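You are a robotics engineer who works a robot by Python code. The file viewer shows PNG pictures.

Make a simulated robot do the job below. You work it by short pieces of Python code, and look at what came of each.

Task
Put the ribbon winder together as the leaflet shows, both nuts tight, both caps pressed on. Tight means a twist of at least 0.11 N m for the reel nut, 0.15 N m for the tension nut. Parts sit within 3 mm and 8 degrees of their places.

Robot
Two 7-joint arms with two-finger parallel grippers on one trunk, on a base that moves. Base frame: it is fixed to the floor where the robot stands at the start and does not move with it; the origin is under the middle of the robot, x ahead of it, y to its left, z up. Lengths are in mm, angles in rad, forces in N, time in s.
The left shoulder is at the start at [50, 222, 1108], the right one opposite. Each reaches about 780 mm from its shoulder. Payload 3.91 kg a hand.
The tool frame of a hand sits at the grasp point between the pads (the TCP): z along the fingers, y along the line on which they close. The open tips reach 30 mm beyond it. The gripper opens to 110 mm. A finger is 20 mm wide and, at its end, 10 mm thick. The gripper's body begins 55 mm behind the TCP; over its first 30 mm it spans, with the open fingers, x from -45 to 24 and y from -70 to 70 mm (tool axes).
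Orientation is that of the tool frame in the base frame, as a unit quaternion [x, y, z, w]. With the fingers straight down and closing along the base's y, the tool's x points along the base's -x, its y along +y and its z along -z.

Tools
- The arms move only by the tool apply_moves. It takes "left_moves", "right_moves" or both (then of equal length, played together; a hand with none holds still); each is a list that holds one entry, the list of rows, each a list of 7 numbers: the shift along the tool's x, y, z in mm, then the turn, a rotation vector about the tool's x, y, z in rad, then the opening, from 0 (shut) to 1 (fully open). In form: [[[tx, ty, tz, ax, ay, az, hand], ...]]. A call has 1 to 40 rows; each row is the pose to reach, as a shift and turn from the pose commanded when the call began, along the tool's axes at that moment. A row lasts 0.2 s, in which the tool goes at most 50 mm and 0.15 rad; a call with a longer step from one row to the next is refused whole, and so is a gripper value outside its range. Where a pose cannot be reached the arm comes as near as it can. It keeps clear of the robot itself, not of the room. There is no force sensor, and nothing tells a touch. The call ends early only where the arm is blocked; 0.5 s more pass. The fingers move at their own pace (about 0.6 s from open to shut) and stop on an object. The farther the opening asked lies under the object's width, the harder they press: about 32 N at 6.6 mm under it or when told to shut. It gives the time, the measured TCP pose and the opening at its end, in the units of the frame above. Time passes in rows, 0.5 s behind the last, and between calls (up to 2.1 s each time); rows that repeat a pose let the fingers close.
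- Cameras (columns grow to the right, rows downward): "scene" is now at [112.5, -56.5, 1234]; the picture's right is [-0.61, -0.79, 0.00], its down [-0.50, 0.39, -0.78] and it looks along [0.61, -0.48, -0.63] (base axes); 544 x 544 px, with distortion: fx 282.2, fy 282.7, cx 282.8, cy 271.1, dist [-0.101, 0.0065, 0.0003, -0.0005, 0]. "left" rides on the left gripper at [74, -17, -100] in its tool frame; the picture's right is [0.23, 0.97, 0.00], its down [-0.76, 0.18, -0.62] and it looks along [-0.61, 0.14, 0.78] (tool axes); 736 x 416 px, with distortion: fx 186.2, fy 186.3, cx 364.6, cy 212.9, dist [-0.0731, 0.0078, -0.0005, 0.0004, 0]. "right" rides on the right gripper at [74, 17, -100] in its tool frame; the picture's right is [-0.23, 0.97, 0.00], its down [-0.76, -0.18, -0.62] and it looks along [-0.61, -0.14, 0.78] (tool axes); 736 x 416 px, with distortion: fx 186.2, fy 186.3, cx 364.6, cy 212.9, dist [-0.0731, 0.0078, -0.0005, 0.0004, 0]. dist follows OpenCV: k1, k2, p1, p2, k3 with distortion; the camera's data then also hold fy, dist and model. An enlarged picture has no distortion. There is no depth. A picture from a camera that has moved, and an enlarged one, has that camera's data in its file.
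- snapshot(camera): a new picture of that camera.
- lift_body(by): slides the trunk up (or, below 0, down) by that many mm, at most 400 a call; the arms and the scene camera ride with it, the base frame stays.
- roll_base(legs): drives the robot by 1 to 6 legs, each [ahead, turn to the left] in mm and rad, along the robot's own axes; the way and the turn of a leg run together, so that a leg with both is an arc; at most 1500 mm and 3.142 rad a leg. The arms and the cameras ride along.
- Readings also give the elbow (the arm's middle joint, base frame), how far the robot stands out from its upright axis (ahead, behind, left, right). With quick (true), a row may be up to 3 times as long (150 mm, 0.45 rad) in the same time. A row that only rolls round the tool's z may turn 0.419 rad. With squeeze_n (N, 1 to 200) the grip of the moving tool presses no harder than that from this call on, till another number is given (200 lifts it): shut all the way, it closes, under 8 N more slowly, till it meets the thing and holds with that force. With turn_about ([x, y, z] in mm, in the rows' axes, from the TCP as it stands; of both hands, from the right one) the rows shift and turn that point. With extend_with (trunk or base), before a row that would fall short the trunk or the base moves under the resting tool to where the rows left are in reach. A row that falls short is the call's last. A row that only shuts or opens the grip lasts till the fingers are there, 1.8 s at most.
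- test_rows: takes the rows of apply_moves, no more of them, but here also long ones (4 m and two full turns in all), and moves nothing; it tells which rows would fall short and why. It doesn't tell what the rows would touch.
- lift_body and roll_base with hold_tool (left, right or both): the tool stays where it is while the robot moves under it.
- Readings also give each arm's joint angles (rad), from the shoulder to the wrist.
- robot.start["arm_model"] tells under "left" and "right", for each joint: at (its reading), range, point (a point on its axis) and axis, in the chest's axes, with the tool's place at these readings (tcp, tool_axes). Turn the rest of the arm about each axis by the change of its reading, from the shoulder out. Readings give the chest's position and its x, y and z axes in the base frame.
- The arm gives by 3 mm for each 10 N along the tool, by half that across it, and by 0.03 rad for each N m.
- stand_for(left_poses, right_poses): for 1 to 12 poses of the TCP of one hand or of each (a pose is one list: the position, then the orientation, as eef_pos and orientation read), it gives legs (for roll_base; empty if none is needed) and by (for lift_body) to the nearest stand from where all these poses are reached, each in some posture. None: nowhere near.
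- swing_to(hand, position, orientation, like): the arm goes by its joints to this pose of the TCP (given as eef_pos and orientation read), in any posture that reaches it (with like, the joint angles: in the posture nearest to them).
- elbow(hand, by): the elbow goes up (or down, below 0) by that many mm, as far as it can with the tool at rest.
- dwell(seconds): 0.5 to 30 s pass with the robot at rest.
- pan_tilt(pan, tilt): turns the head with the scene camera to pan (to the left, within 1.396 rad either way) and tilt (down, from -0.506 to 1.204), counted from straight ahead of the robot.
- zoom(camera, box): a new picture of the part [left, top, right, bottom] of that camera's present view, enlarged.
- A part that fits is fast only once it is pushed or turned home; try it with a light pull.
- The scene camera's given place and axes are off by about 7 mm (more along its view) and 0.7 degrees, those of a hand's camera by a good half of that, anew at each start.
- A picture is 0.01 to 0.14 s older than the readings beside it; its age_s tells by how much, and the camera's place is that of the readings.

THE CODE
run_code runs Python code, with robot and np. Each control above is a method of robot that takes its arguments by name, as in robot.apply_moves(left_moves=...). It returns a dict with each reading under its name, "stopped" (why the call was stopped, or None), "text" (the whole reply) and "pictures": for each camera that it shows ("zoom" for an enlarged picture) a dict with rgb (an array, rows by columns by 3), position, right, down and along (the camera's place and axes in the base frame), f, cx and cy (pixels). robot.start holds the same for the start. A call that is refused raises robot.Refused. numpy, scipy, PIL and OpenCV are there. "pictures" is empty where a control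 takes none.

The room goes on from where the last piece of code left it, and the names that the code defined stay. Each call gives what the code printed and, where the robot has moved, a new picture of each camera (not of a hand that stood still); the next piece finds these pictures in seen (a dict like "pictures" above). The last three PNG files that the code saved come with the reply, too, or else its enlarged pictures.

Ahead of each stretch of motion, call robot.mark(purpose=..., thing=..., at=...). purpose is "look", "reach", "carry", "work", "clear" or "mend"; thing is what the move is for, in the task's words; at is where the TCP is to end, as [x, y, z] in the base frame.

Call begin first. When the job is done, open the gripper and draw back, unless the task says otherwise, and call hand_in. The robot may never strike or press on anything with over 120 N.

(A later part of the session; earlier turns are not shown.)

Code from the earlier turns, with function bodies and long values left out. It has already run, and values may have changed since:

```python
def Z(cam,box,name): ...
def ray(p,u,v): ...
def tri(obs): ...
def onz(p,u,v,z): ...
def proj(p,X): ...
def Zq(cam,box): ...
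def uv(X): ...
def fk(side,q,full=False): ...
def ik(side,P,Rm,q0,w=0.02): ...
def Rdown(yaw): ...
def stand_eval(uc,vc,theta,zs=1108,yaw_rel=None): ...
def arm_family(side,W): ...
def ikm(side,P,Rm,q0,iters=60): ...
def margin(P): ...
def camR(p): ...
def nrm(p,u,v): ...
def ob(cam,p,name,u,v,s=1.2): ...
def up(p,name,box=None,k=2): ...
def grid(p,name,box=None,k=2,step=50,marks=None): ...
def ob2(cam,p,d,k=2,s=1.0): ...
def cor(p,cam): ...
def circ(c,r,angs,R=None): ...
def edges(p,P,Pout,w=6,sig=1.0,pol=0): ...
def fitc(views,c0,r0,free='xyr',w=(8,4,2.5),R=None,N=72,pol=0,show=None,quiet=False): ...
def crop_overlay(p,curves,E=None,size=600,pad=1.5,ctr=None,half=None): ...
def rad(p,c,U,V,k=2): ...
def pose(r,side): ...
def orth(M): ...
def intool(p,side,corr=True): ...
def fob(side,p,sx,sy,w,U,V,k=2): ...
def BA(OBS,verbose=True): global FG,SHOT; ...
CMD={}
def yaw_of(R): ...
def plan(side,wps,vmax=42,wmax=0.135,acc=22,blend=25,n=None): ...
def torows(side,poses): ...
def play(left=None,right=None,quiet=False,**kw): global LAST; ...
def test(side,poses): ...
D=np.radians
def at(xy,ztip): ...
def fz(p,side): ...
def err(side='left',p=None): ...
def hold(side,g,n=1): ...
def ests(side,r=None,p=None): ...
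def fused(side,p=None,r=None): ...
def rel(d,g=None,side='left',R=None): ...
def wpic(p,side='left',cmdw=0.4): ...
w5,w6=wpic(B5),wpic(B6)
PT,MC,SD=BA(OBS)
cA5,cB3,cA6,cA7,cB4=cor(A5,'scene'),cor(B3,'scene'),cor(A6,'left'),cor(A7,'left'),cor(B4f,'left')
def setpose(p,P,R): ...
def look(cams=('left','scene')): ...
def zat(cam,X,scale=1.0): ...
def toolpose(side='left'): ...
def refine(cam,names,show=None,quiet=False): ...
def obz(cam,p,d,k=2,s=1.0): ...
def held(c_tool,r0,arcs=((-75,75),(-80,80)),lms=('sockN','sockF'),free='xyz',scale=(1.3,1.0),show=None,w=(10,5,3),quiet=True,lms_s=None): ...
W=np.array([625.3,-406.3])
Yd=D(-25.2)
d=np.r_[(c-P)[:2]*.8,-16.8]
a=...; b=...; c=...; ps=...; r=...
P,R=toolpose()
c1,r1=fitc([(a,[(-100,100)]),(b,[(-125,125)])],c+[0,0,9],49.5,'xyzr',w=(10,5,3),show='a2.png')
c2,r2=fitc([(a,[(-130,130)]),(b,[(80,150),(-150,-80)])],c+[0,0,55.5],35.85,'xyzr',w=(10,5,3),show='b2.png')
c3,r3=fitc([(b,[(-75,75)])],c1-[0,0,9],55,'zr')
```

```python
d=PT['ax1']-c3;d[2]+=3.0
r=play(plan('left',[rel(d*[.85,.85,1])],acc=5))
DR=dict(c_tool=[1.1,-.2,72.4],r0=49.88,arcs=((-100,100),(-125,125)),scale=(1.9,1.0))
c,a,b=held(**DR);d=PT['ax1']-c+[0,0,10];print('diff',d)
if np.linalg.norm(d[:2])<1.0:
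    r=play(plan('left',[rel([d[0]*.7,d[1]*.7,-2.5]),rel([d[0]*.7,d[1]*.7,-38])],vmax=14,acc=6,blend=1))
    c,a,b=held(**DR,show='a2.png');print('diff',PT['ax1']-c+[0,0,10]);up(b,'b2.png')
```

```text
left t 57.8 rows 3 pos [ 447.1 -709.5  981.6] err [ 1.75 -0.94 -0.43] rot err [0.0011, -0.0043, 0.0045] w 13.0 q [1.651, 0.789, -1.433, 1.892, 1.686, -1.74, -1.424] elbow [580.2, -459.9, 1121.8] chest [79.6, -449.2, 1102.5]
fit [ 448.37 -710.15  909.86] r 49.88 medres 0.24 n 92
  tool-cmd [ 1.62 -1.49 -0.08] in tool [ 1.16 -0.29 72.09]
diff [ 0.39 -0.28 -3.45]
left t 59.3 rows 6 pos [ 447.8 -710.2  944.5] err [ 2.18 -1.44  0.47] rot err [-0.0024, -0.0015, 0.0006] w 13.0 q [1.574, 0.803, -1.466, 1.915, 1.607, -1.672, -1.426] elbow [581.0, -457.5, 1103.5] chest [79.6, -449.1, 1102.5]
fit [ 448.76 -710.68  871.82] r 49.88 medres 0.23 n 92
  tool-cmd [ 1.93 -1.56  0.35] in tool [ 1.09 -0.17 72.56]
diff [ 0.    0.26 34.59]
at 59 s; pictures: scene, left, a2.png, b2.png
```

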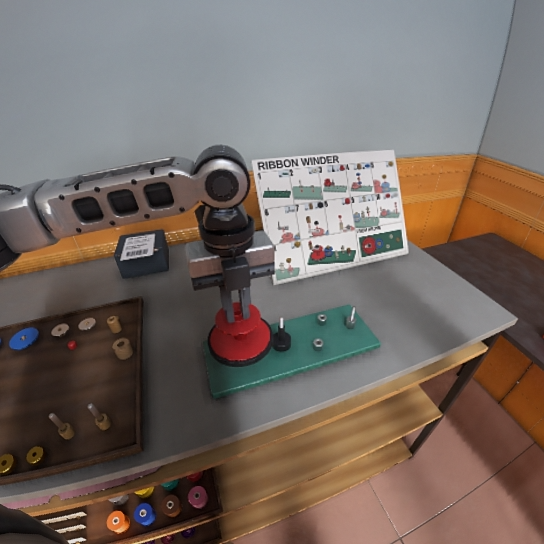

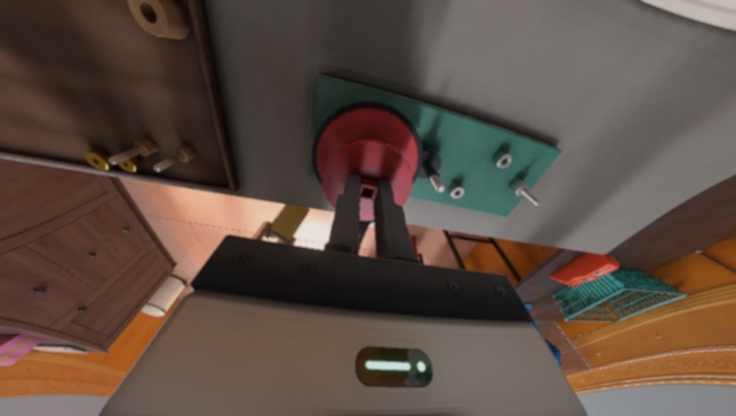

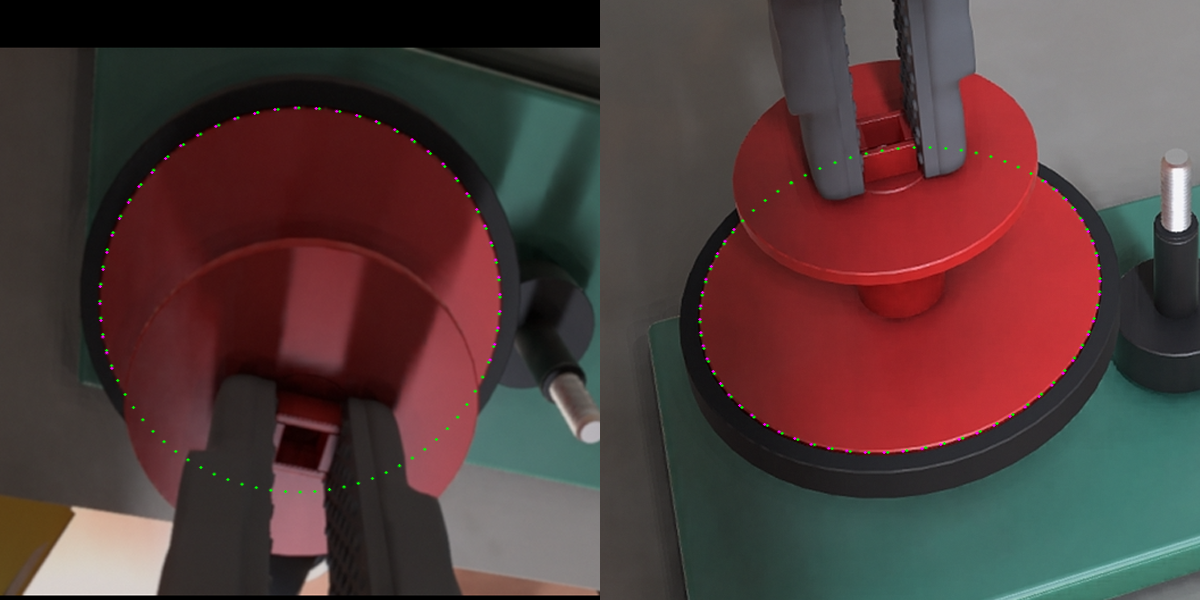

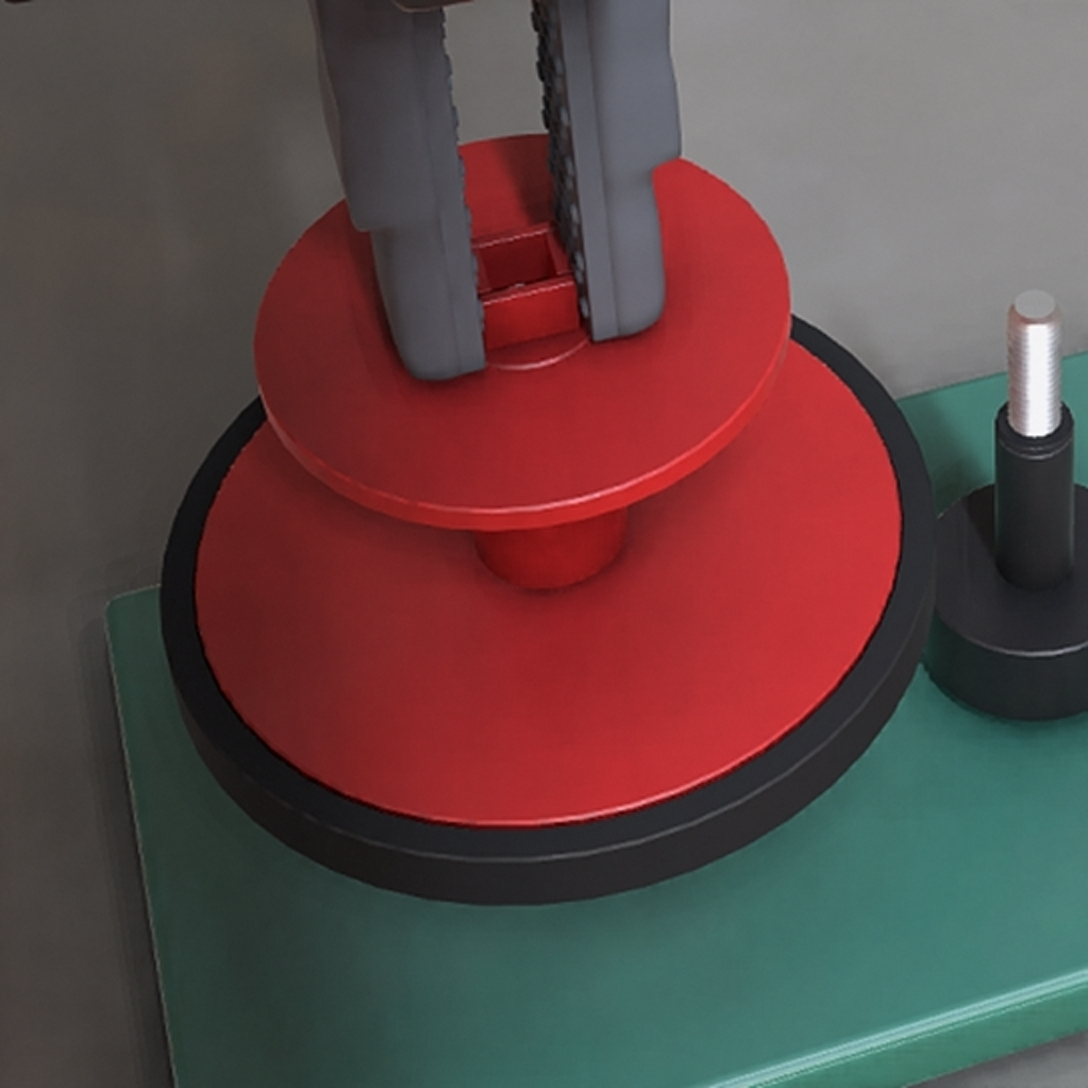

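```python
r=play(plan('left',[rel([0.2,0.55,-8]),rel([0.2,0.55,-39.4])],vmax=12,acc=6,blend=1))
c,a,b=held(**DR,show='a2.png');print('diff',PT['ax1f']-c+[0,0,10]);up(b,'b2.png')
```

```text
left t 60.8 rows 6 pos [ 447.9 -709.1  906.3] err [ 2.08 -0.89  1.67] rot err [-0.0047, -0.0031, 0.0026] w 13.0 q [1.497, 0.81, -1.501, 1.925, 1.524, -1.6, -1.426] elbow [580.6, -452.8, 1087.1] chest [79.6, -449.2, 1102.6]
fit [ 448.96 -710.21  832.57] r 49.88 medres 0.24 n 92
  tool-cmd [ 1.91 -1.35  0.8 ] in tool [ 1.07 -0.12 72.86]
diff [ 0.52 -0.34 -3.42]
at 61 s; pictures: scene, left, a2.png, b2.png
```

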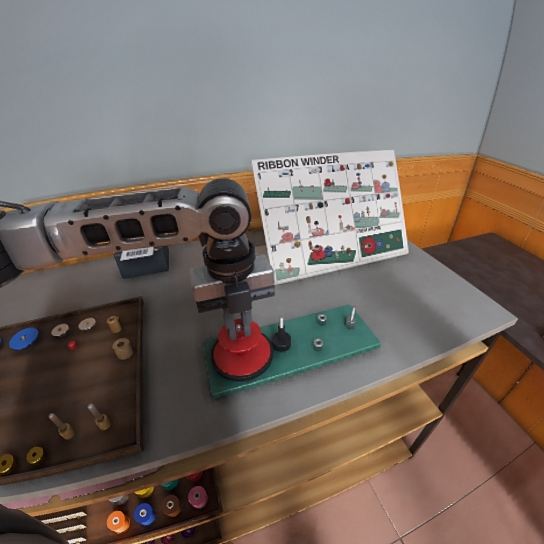

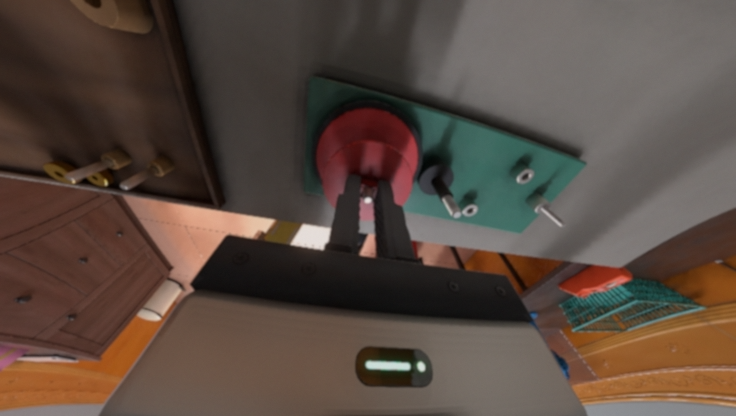

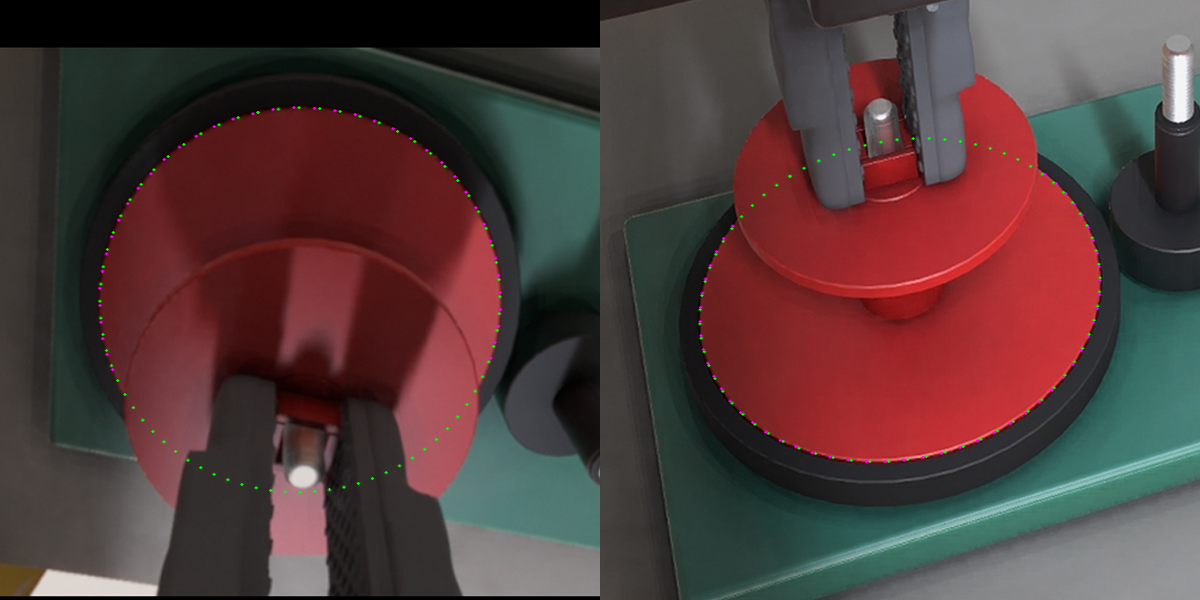

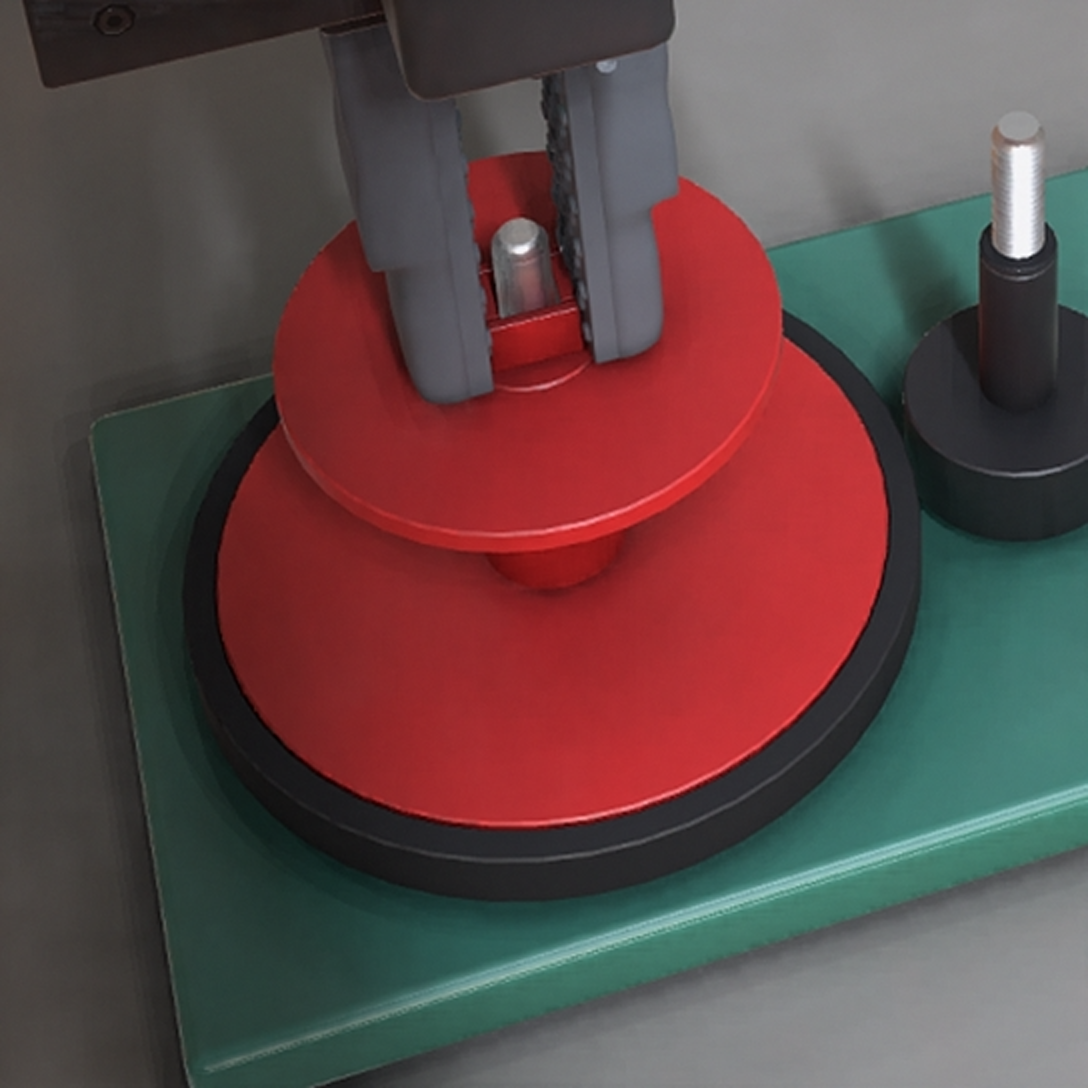

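```python
cw6=cor(w6['raw'],'left')
cbR,rbR=fitc([(cw6,[(100,260)]),(cB3,[(100,260)])],PT['blueR']-[0,0,3],28,'xyzr',w=(12,6,3))
cbL,_=fitc([(cw6,[(100,260)])],[PT['blueL'][0],PT['blueL'][1],cbR[2]],rbR,'xy',w=(12,6,3))
cbb,_=fitc([(cB3,[(-60,60)])],cbR-[0,0,3],rbR,'z',w=(3,2))
ch,rh=fitc([(cw6,[(-80,80)]),(cB3,[(-80,80)])],cbR,6.3,'xyr',w=(4,2))
robot.mark(purpose='clear',thing='red drum',at=at(PT['ax1'],925).tolist())
r=play(hold('left',0.25),quiet=True)
W=cbR;Yw=D(20);g=(2*rbR+11)/110
robot.mark(purpose='reach',thing='blue disc',at=at(W,815).tolist())
P=CMD['left'][0]
ps=plan('left',[(at(P,925),CMD['left'][1],.3),(at(W,895),Rdown(Yw),g),(at(W,835),Rdown(Yw),g)],blend=22)
r=play(ps)
look();P,R=toolpose()
a=zat('left',cbR,1.4)
c,rr=fitc([(a,[(-60,60),(120,240)])],cbR,rbR,'xy',show='a2.png')
print(P-CMD['left'][0],R.T@(c-P))
up(a,'b2.png')
```

```text
fit [ 776.42 -392.33  823.37] r 28.41 medres 0.26 n 66
fit [ 806.31 -318.65  823.37] r 28.41 medres 0.26 n 33
fit [ 776.42 -392.33  819.22] r 28.41 medres 0.22 n 25
fit [ 776.36 -392.44  823.37] r 6.69 medres 0.21 n 66
left t 65.1 rows 16 pos [ 776.  -393.   862.7] err [-0.42 -0.67  0.95] rot err [-0.0003, 0.002, 0.0006] w 67.8 q [1.288, 1.627, -1.478, 1.344, 1.632, -1.391, -2.065] elbow [550.0, -218.0, 1102.3] chest [79.5, -449.1, 1102.2]
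fit [ 778.05 -392.12  823.37] r 28.41 medres 0.61 n 50
[-1.33 -0.59  0.64] [ 3.14  0.27 39.01]
at 65 s; pictures: scene, left, a2.png, b2.png
```

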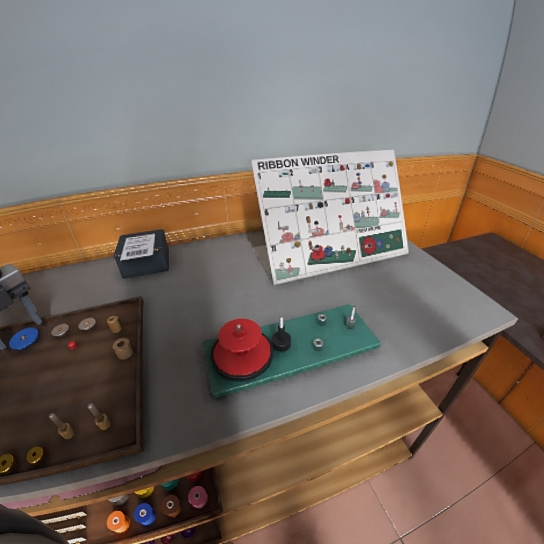

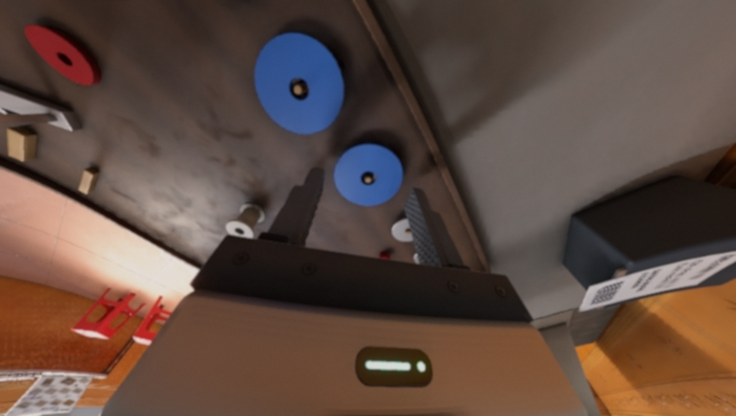

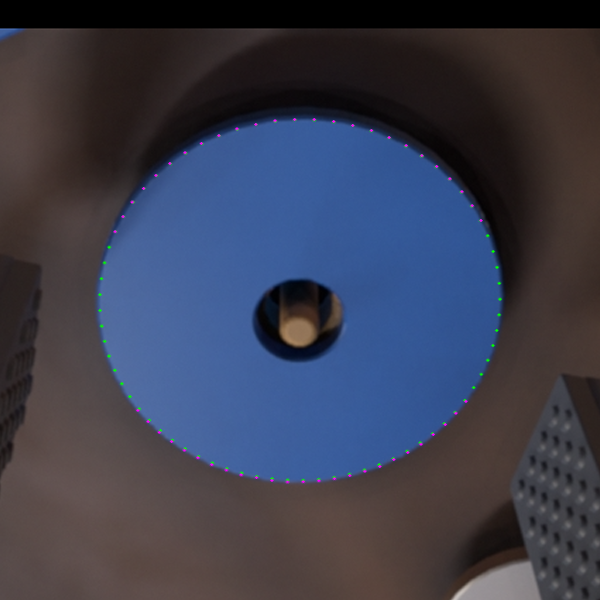

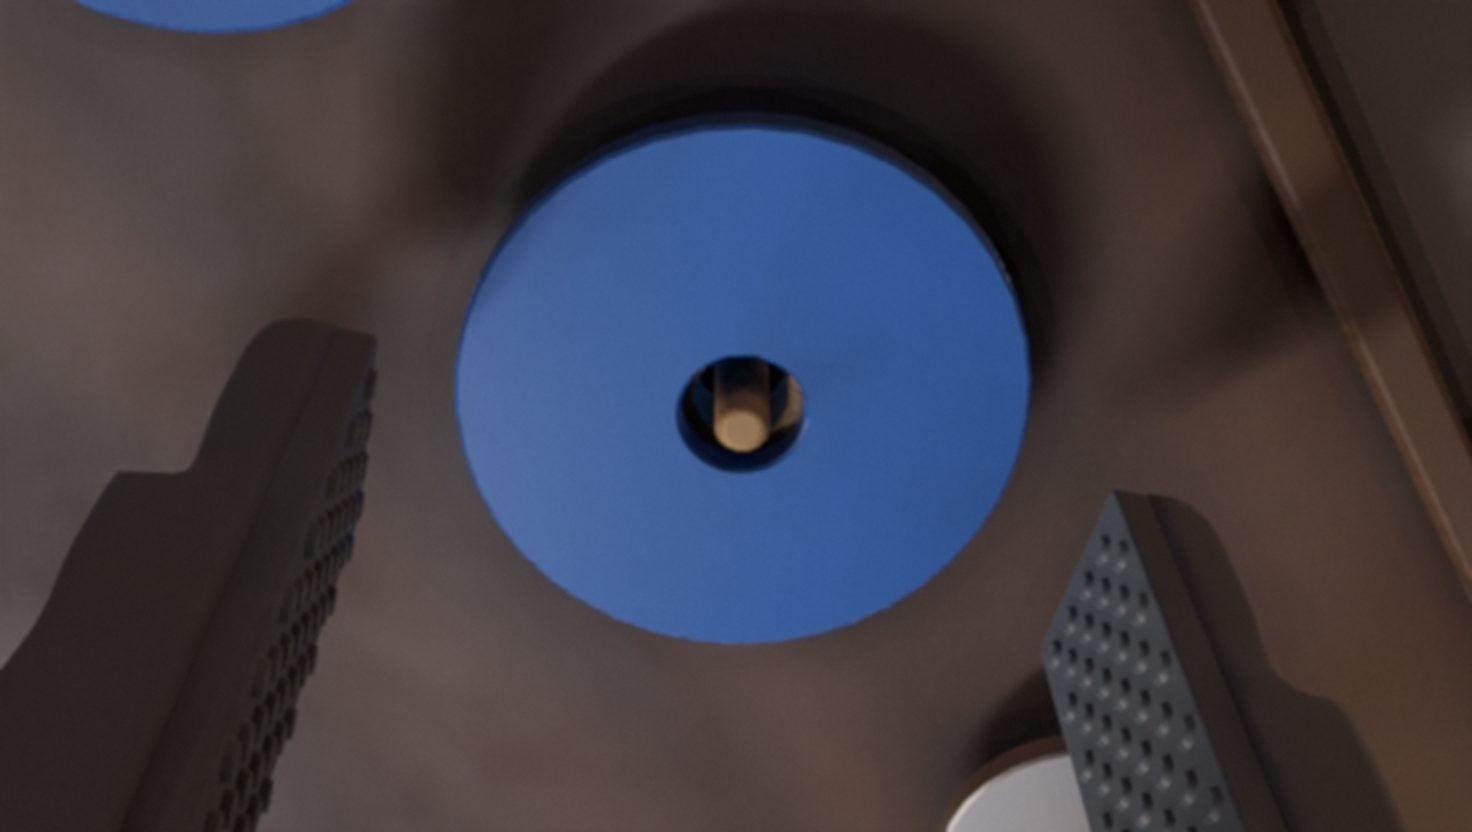

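```python
b=zat('scene',cbR)
c,rr=fitc([(a,[(100,260)]),(b,[(100,260)])],cbR,rbR,'xyzr',w=(12,6,3),show='a2.png')
c_,_=fitc([(b,[(-60,60)])],c-[0,0,4],rr,'z',w=(4,2))
ch,rh=fitc([(a,[(-80,80)]),(b,[(-80,80)])],c,6.5,'xyzr',w=(4,2))
print(R.T@(c-P))
Cr=zat('left',PT['crank'],1.5);up(Cr,'b2.png')
```

```text
fit [ 777.43 -392.47  822.34] r 28.88 medres 0.01 n 66
fit [ 777.43 -392.47  818.71] r 28.88 medres 0.04 n 25
fit [ 777.48 -392.41  822.22] r 6.45 medres 0.03 n 66
[ 2.43  0.38 40.05]
at 65 s; pictures: a2.png, b2.png
```

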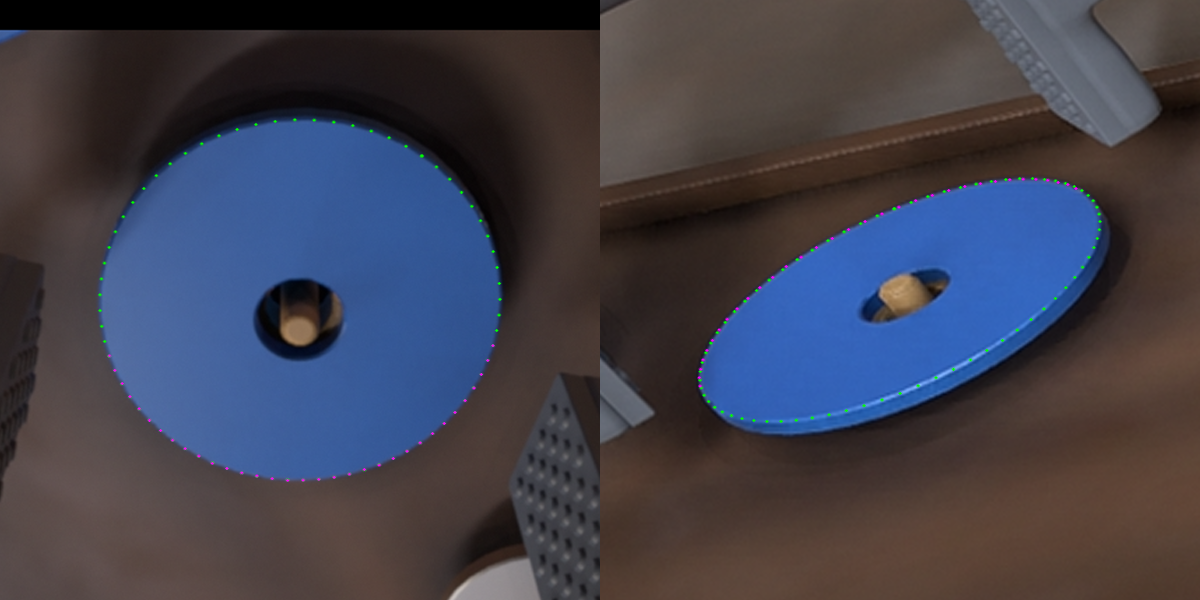

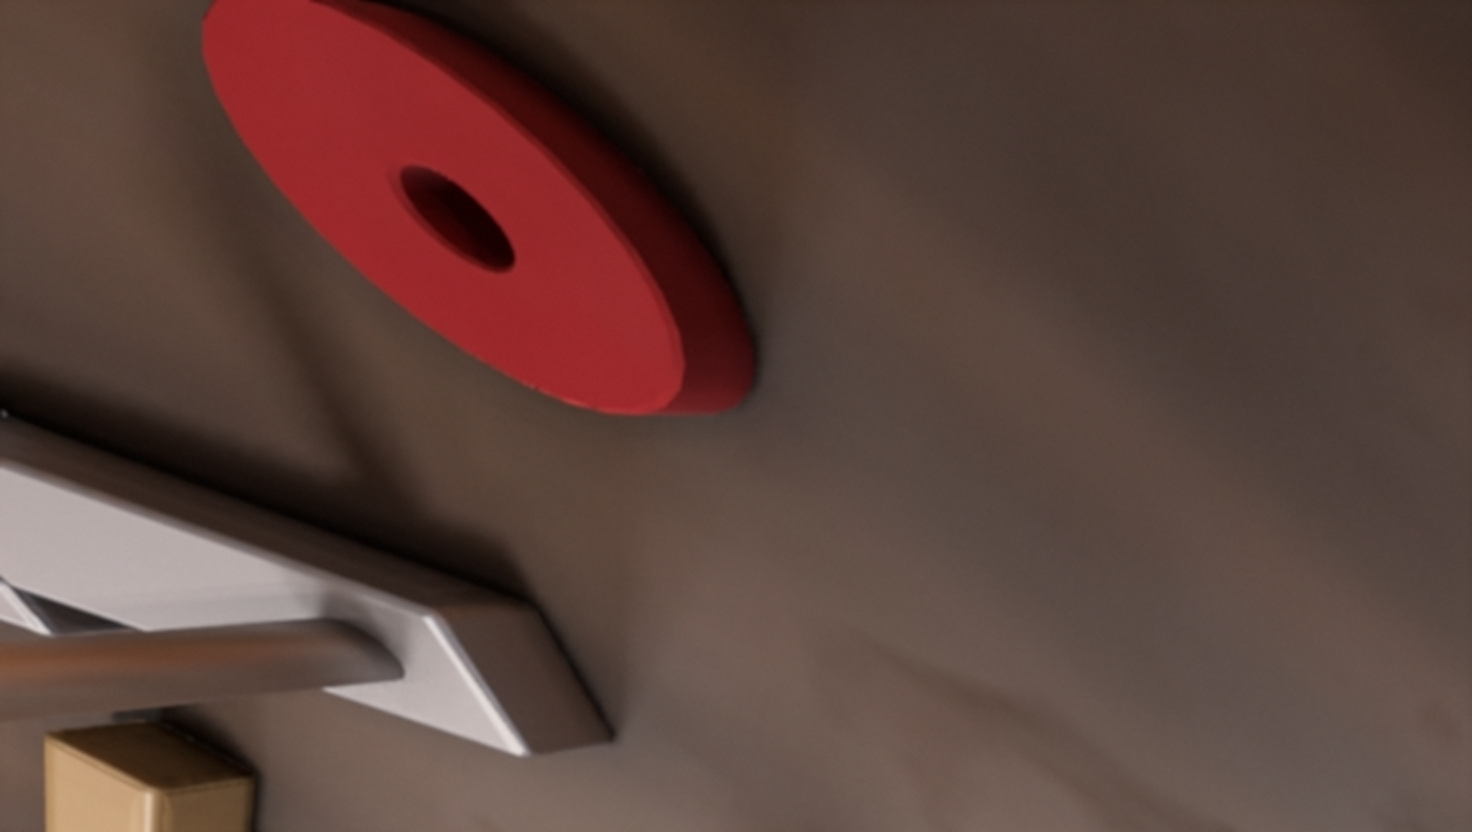

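```python
d=np.r_[(c-P)[:2]*.85,-19.4]
r=play(plan('left',[rel(d,0.58)],acc=8))
r=play(hold('left',0.0),squeeze_n=25)
if r['left_width']>54:
    robot.mark(purpose='carry',thing='blue disc onto the spindle',at=at(PT['ax2'],835).tolist())
    P=CMD['left'][0];Yb=D(-75)
    ps=plan('left',[(at(P,920),CMD['left'][1],0),(at(PT['ax2'],920),Rdown(Yb),0),(at(PT['ax2'],895),Rdown(Yb),0)],blend=22)
    r=play(ps)
    BD=dict(c_tool=[0,0,20.7],r0=28.88,arcs=([(105,255)],[(110,170),(190,250)]),scale=(1.5,1.0))
    c,a,b=held(**BD,show='c2.png',quiet=False)
    print('diff',PT['ax2']-c)
    up(a,'a2.png');up(b,'b2.png')
```

```text
left t 66.4 rows 3 pos [ 777.4 -391.   842.2] err [-1.    0.95 -0.15] rot err [-0.0007, 0.0039, 0.0006] w 64.0 q [1.251, 1.607, -1.51, 1.311, 1.653, -1.326, -2.084] elbow [552.6, -226.0, 1098.9] chest [79.6, -449.2, 1102.2]
left t 66.9 rows 1 pos [ 777.3 -390.9  842.2] err [-1.1   1.05 -0.15] rot err [-0.0007, 0.0039, 0.0006] w 57.0 q [1.251, 1.607, -1.51, 1.311, 1.653, -1.326, -2.084] elbow [552.6, -226.0, 1098.9] chest [79.5, -449.1, 1102.2]
left t 70.9 rows 18 pos [ 419.3 -777.   920.5] err [ 0.19  0.45 -1.25] rot err [-0.0004, 0.0028, 0.0048] w 57.0 q [1.463, 0.548, -1.388, 1.669, 1.494, -1.707, -2.327] elbow [547.4, -524.1, 1074.3] chest [79.2, -449.1, 1097.5]
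left shift [-0.19 -0.33 -0.43] mrad [ 0.1   0.06 -0.  ] res [ 0.   -0.03  0.    0.02]
scene shift [0.07 0.05 0.12] mrad [ 0.16 -0.32 -0.2 ] res [ 0.06  0.03 -0.07 -0.03]
fit [ 418.69 -777.36  901.49] r 28.88 medres 0.22 n 56
  tool-cmd [-0.49 -0.49 -1.5 ] in tool [-0.51 -0.27 18.76]
diff [  0.42  -0.08 -39.27]
at 71 s; pictures: scene, left, c2.png, a2.png, b2.png
```

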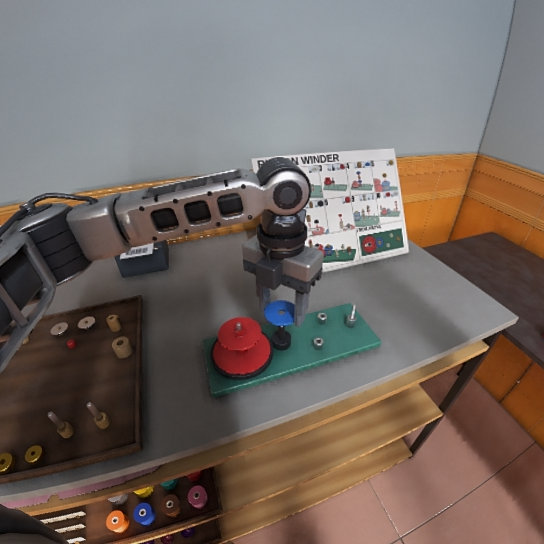

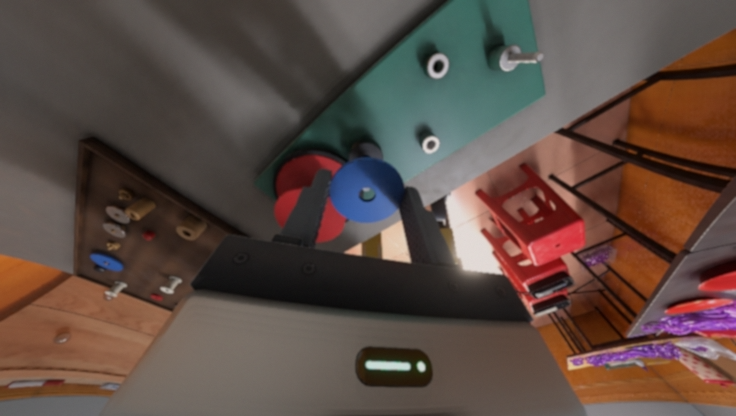

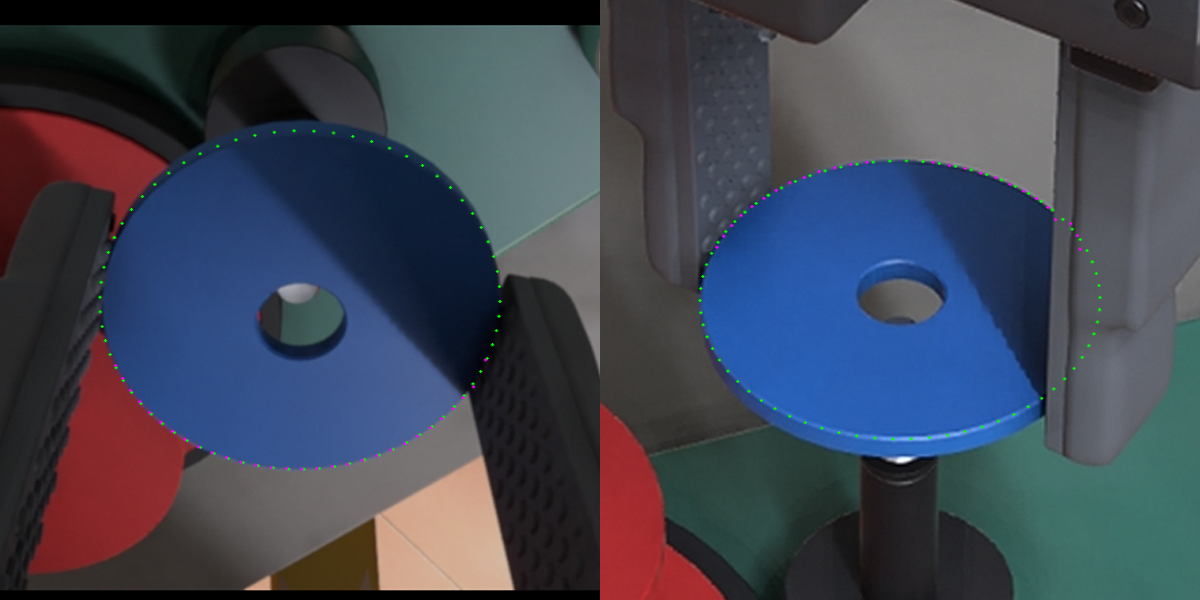

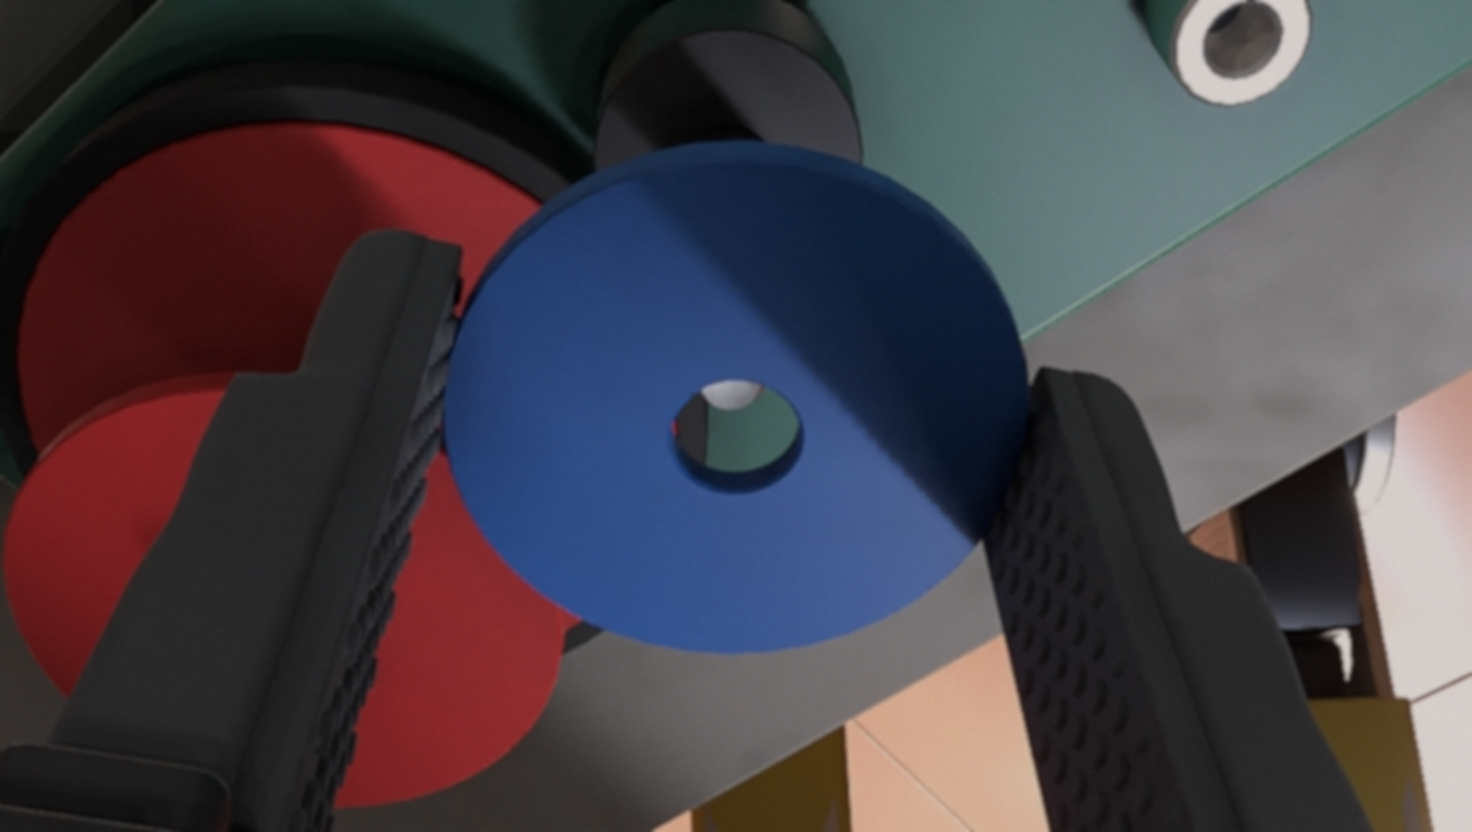

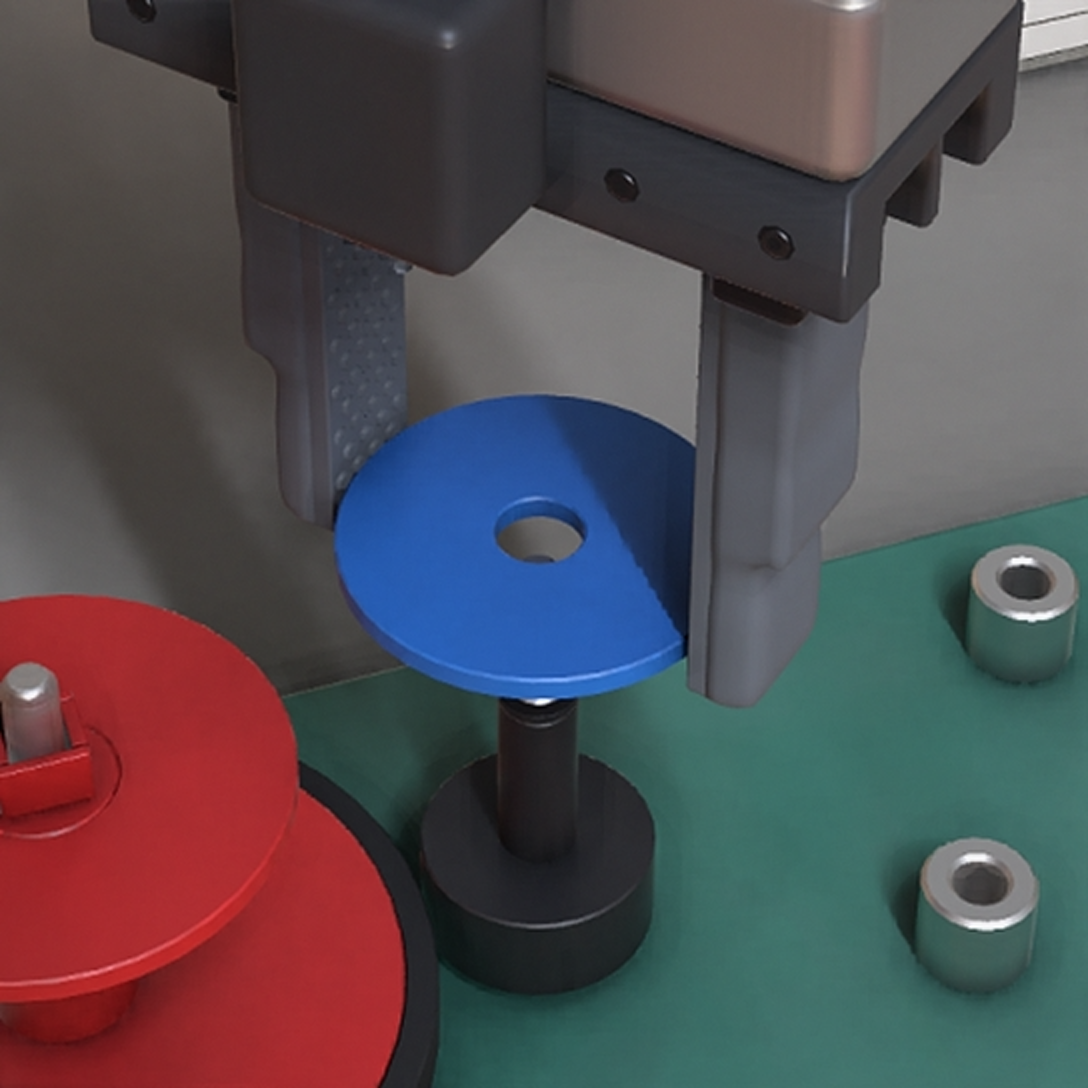

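```python
d=PT['ax2']-c
r=play(plan('left',[rel([d[0]*.7,d[1]*.7,-27.5])],vmax=14,acc=7))
BD['c_tool']=[-.5,-.2,18.8]
c,a,b=held(**BD);print('diff',PT['ax2']-c)
ct,rt=fitc([(a,[(100,260)]),(b,[(100,260)])],[*PT['ax2'][:2],892.8],3.1,'xyzr',w=(6,3),show='c2.png')
up(a,'a2.png',[218,100,518,350],3);up(b,'b2.png',[140,140,400,400],3)
```

```text
left t 72.0 rows 4 pos [ 419.6 -777.5  895.2] err [0.2  0.   0.95] rot err [0.0012, 0.0016, 0.0048] w 57.0 q [1.415, 0.55, -1.41, 1.669, 1.449, -1.663, -2.332] elbow [549.7, -523.1, 1059.8] chest [79.2, -449.2, 1097.5]
fit [ 419.   -777.38  875.25] r 28.88 medres 0.24 n 56
  tool-cmd [-0.46 -0.58 -0.19] in tool [-0.61 -0.27 18.81]
diff [  0.1   -0.06 -13.03]
fit [ 419.28 -777.9   893.12] r 2.98 medres 0.02 n 66
at 72 s; pictures: scene, left, c2.png, a2.png, b2.png
```

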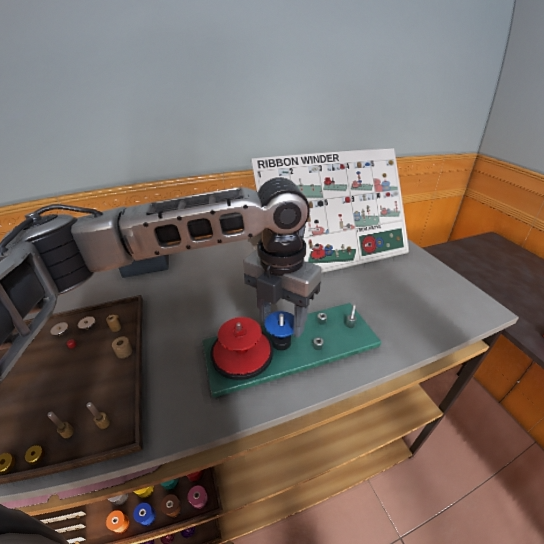

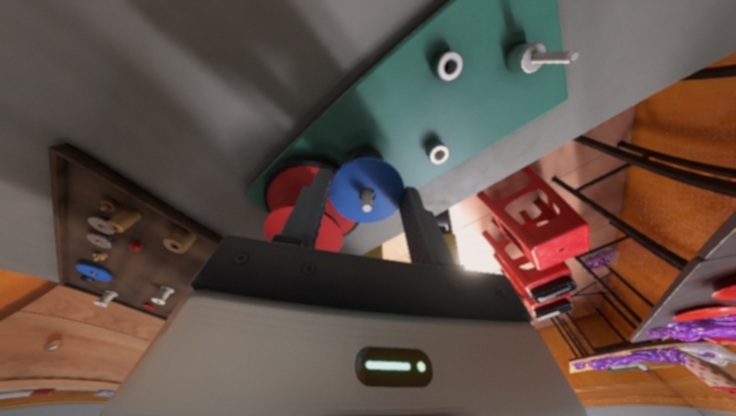

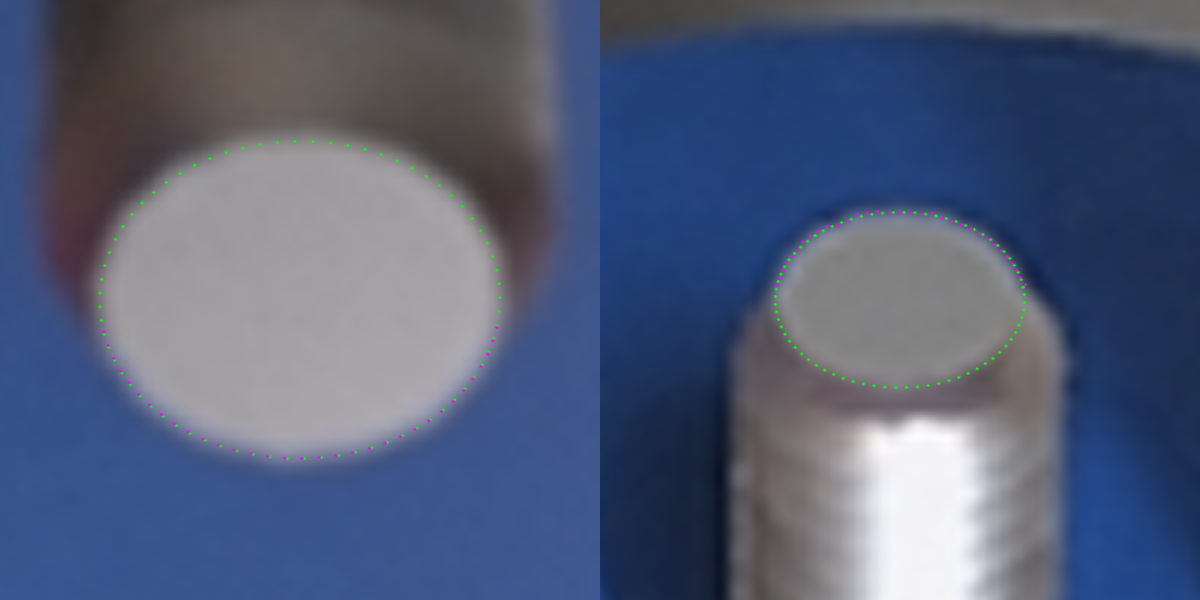

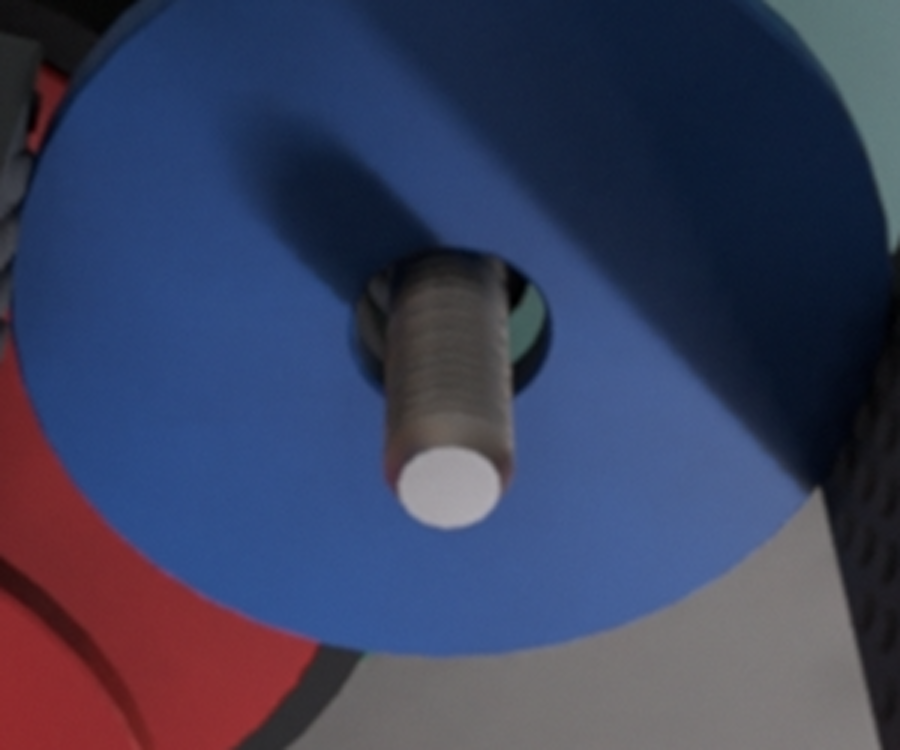

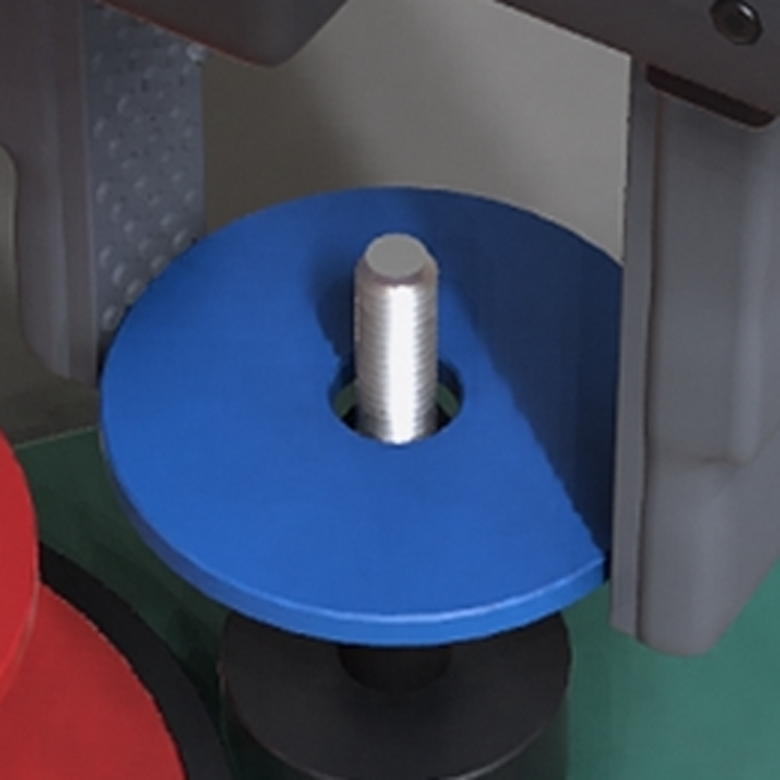

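```python
SP=ct.copy();d=SP-c
r=play(plan('left',[rel([d[0],d[1],-2]),rel([d[0],d[1],-33.4])],vmax=12,acc=5,blend=1))
c,a,b=held(**BD,show='c2.png');print('diff',SP-c)
up(b,'b2.png')
```

```text
left t 73.5 rows 6 pos [ 419.6 -777.5  862.6] err [-0.08  0.52  1.75] rot err [-0.0004, 0.0028, 0.0048] w 57.0 q [1.358, 0.552, -1.438, 1.655, 1.395, -1.606, -2.344] elbow [551.7, -518.6, 1045.2] chest [79.1, -449.2, 1097.5]
fit [ 420.3  -777.29  842.56] r 28.88 medres 0.22 n 53
  tool-cmd [0.6  0.18 0.39] in tool [-0.51 -0.19 18.68]
diff [-1.02 -0.61 50.57]
at 74 s; pictures: scene, left, c2.png, b2.png
```

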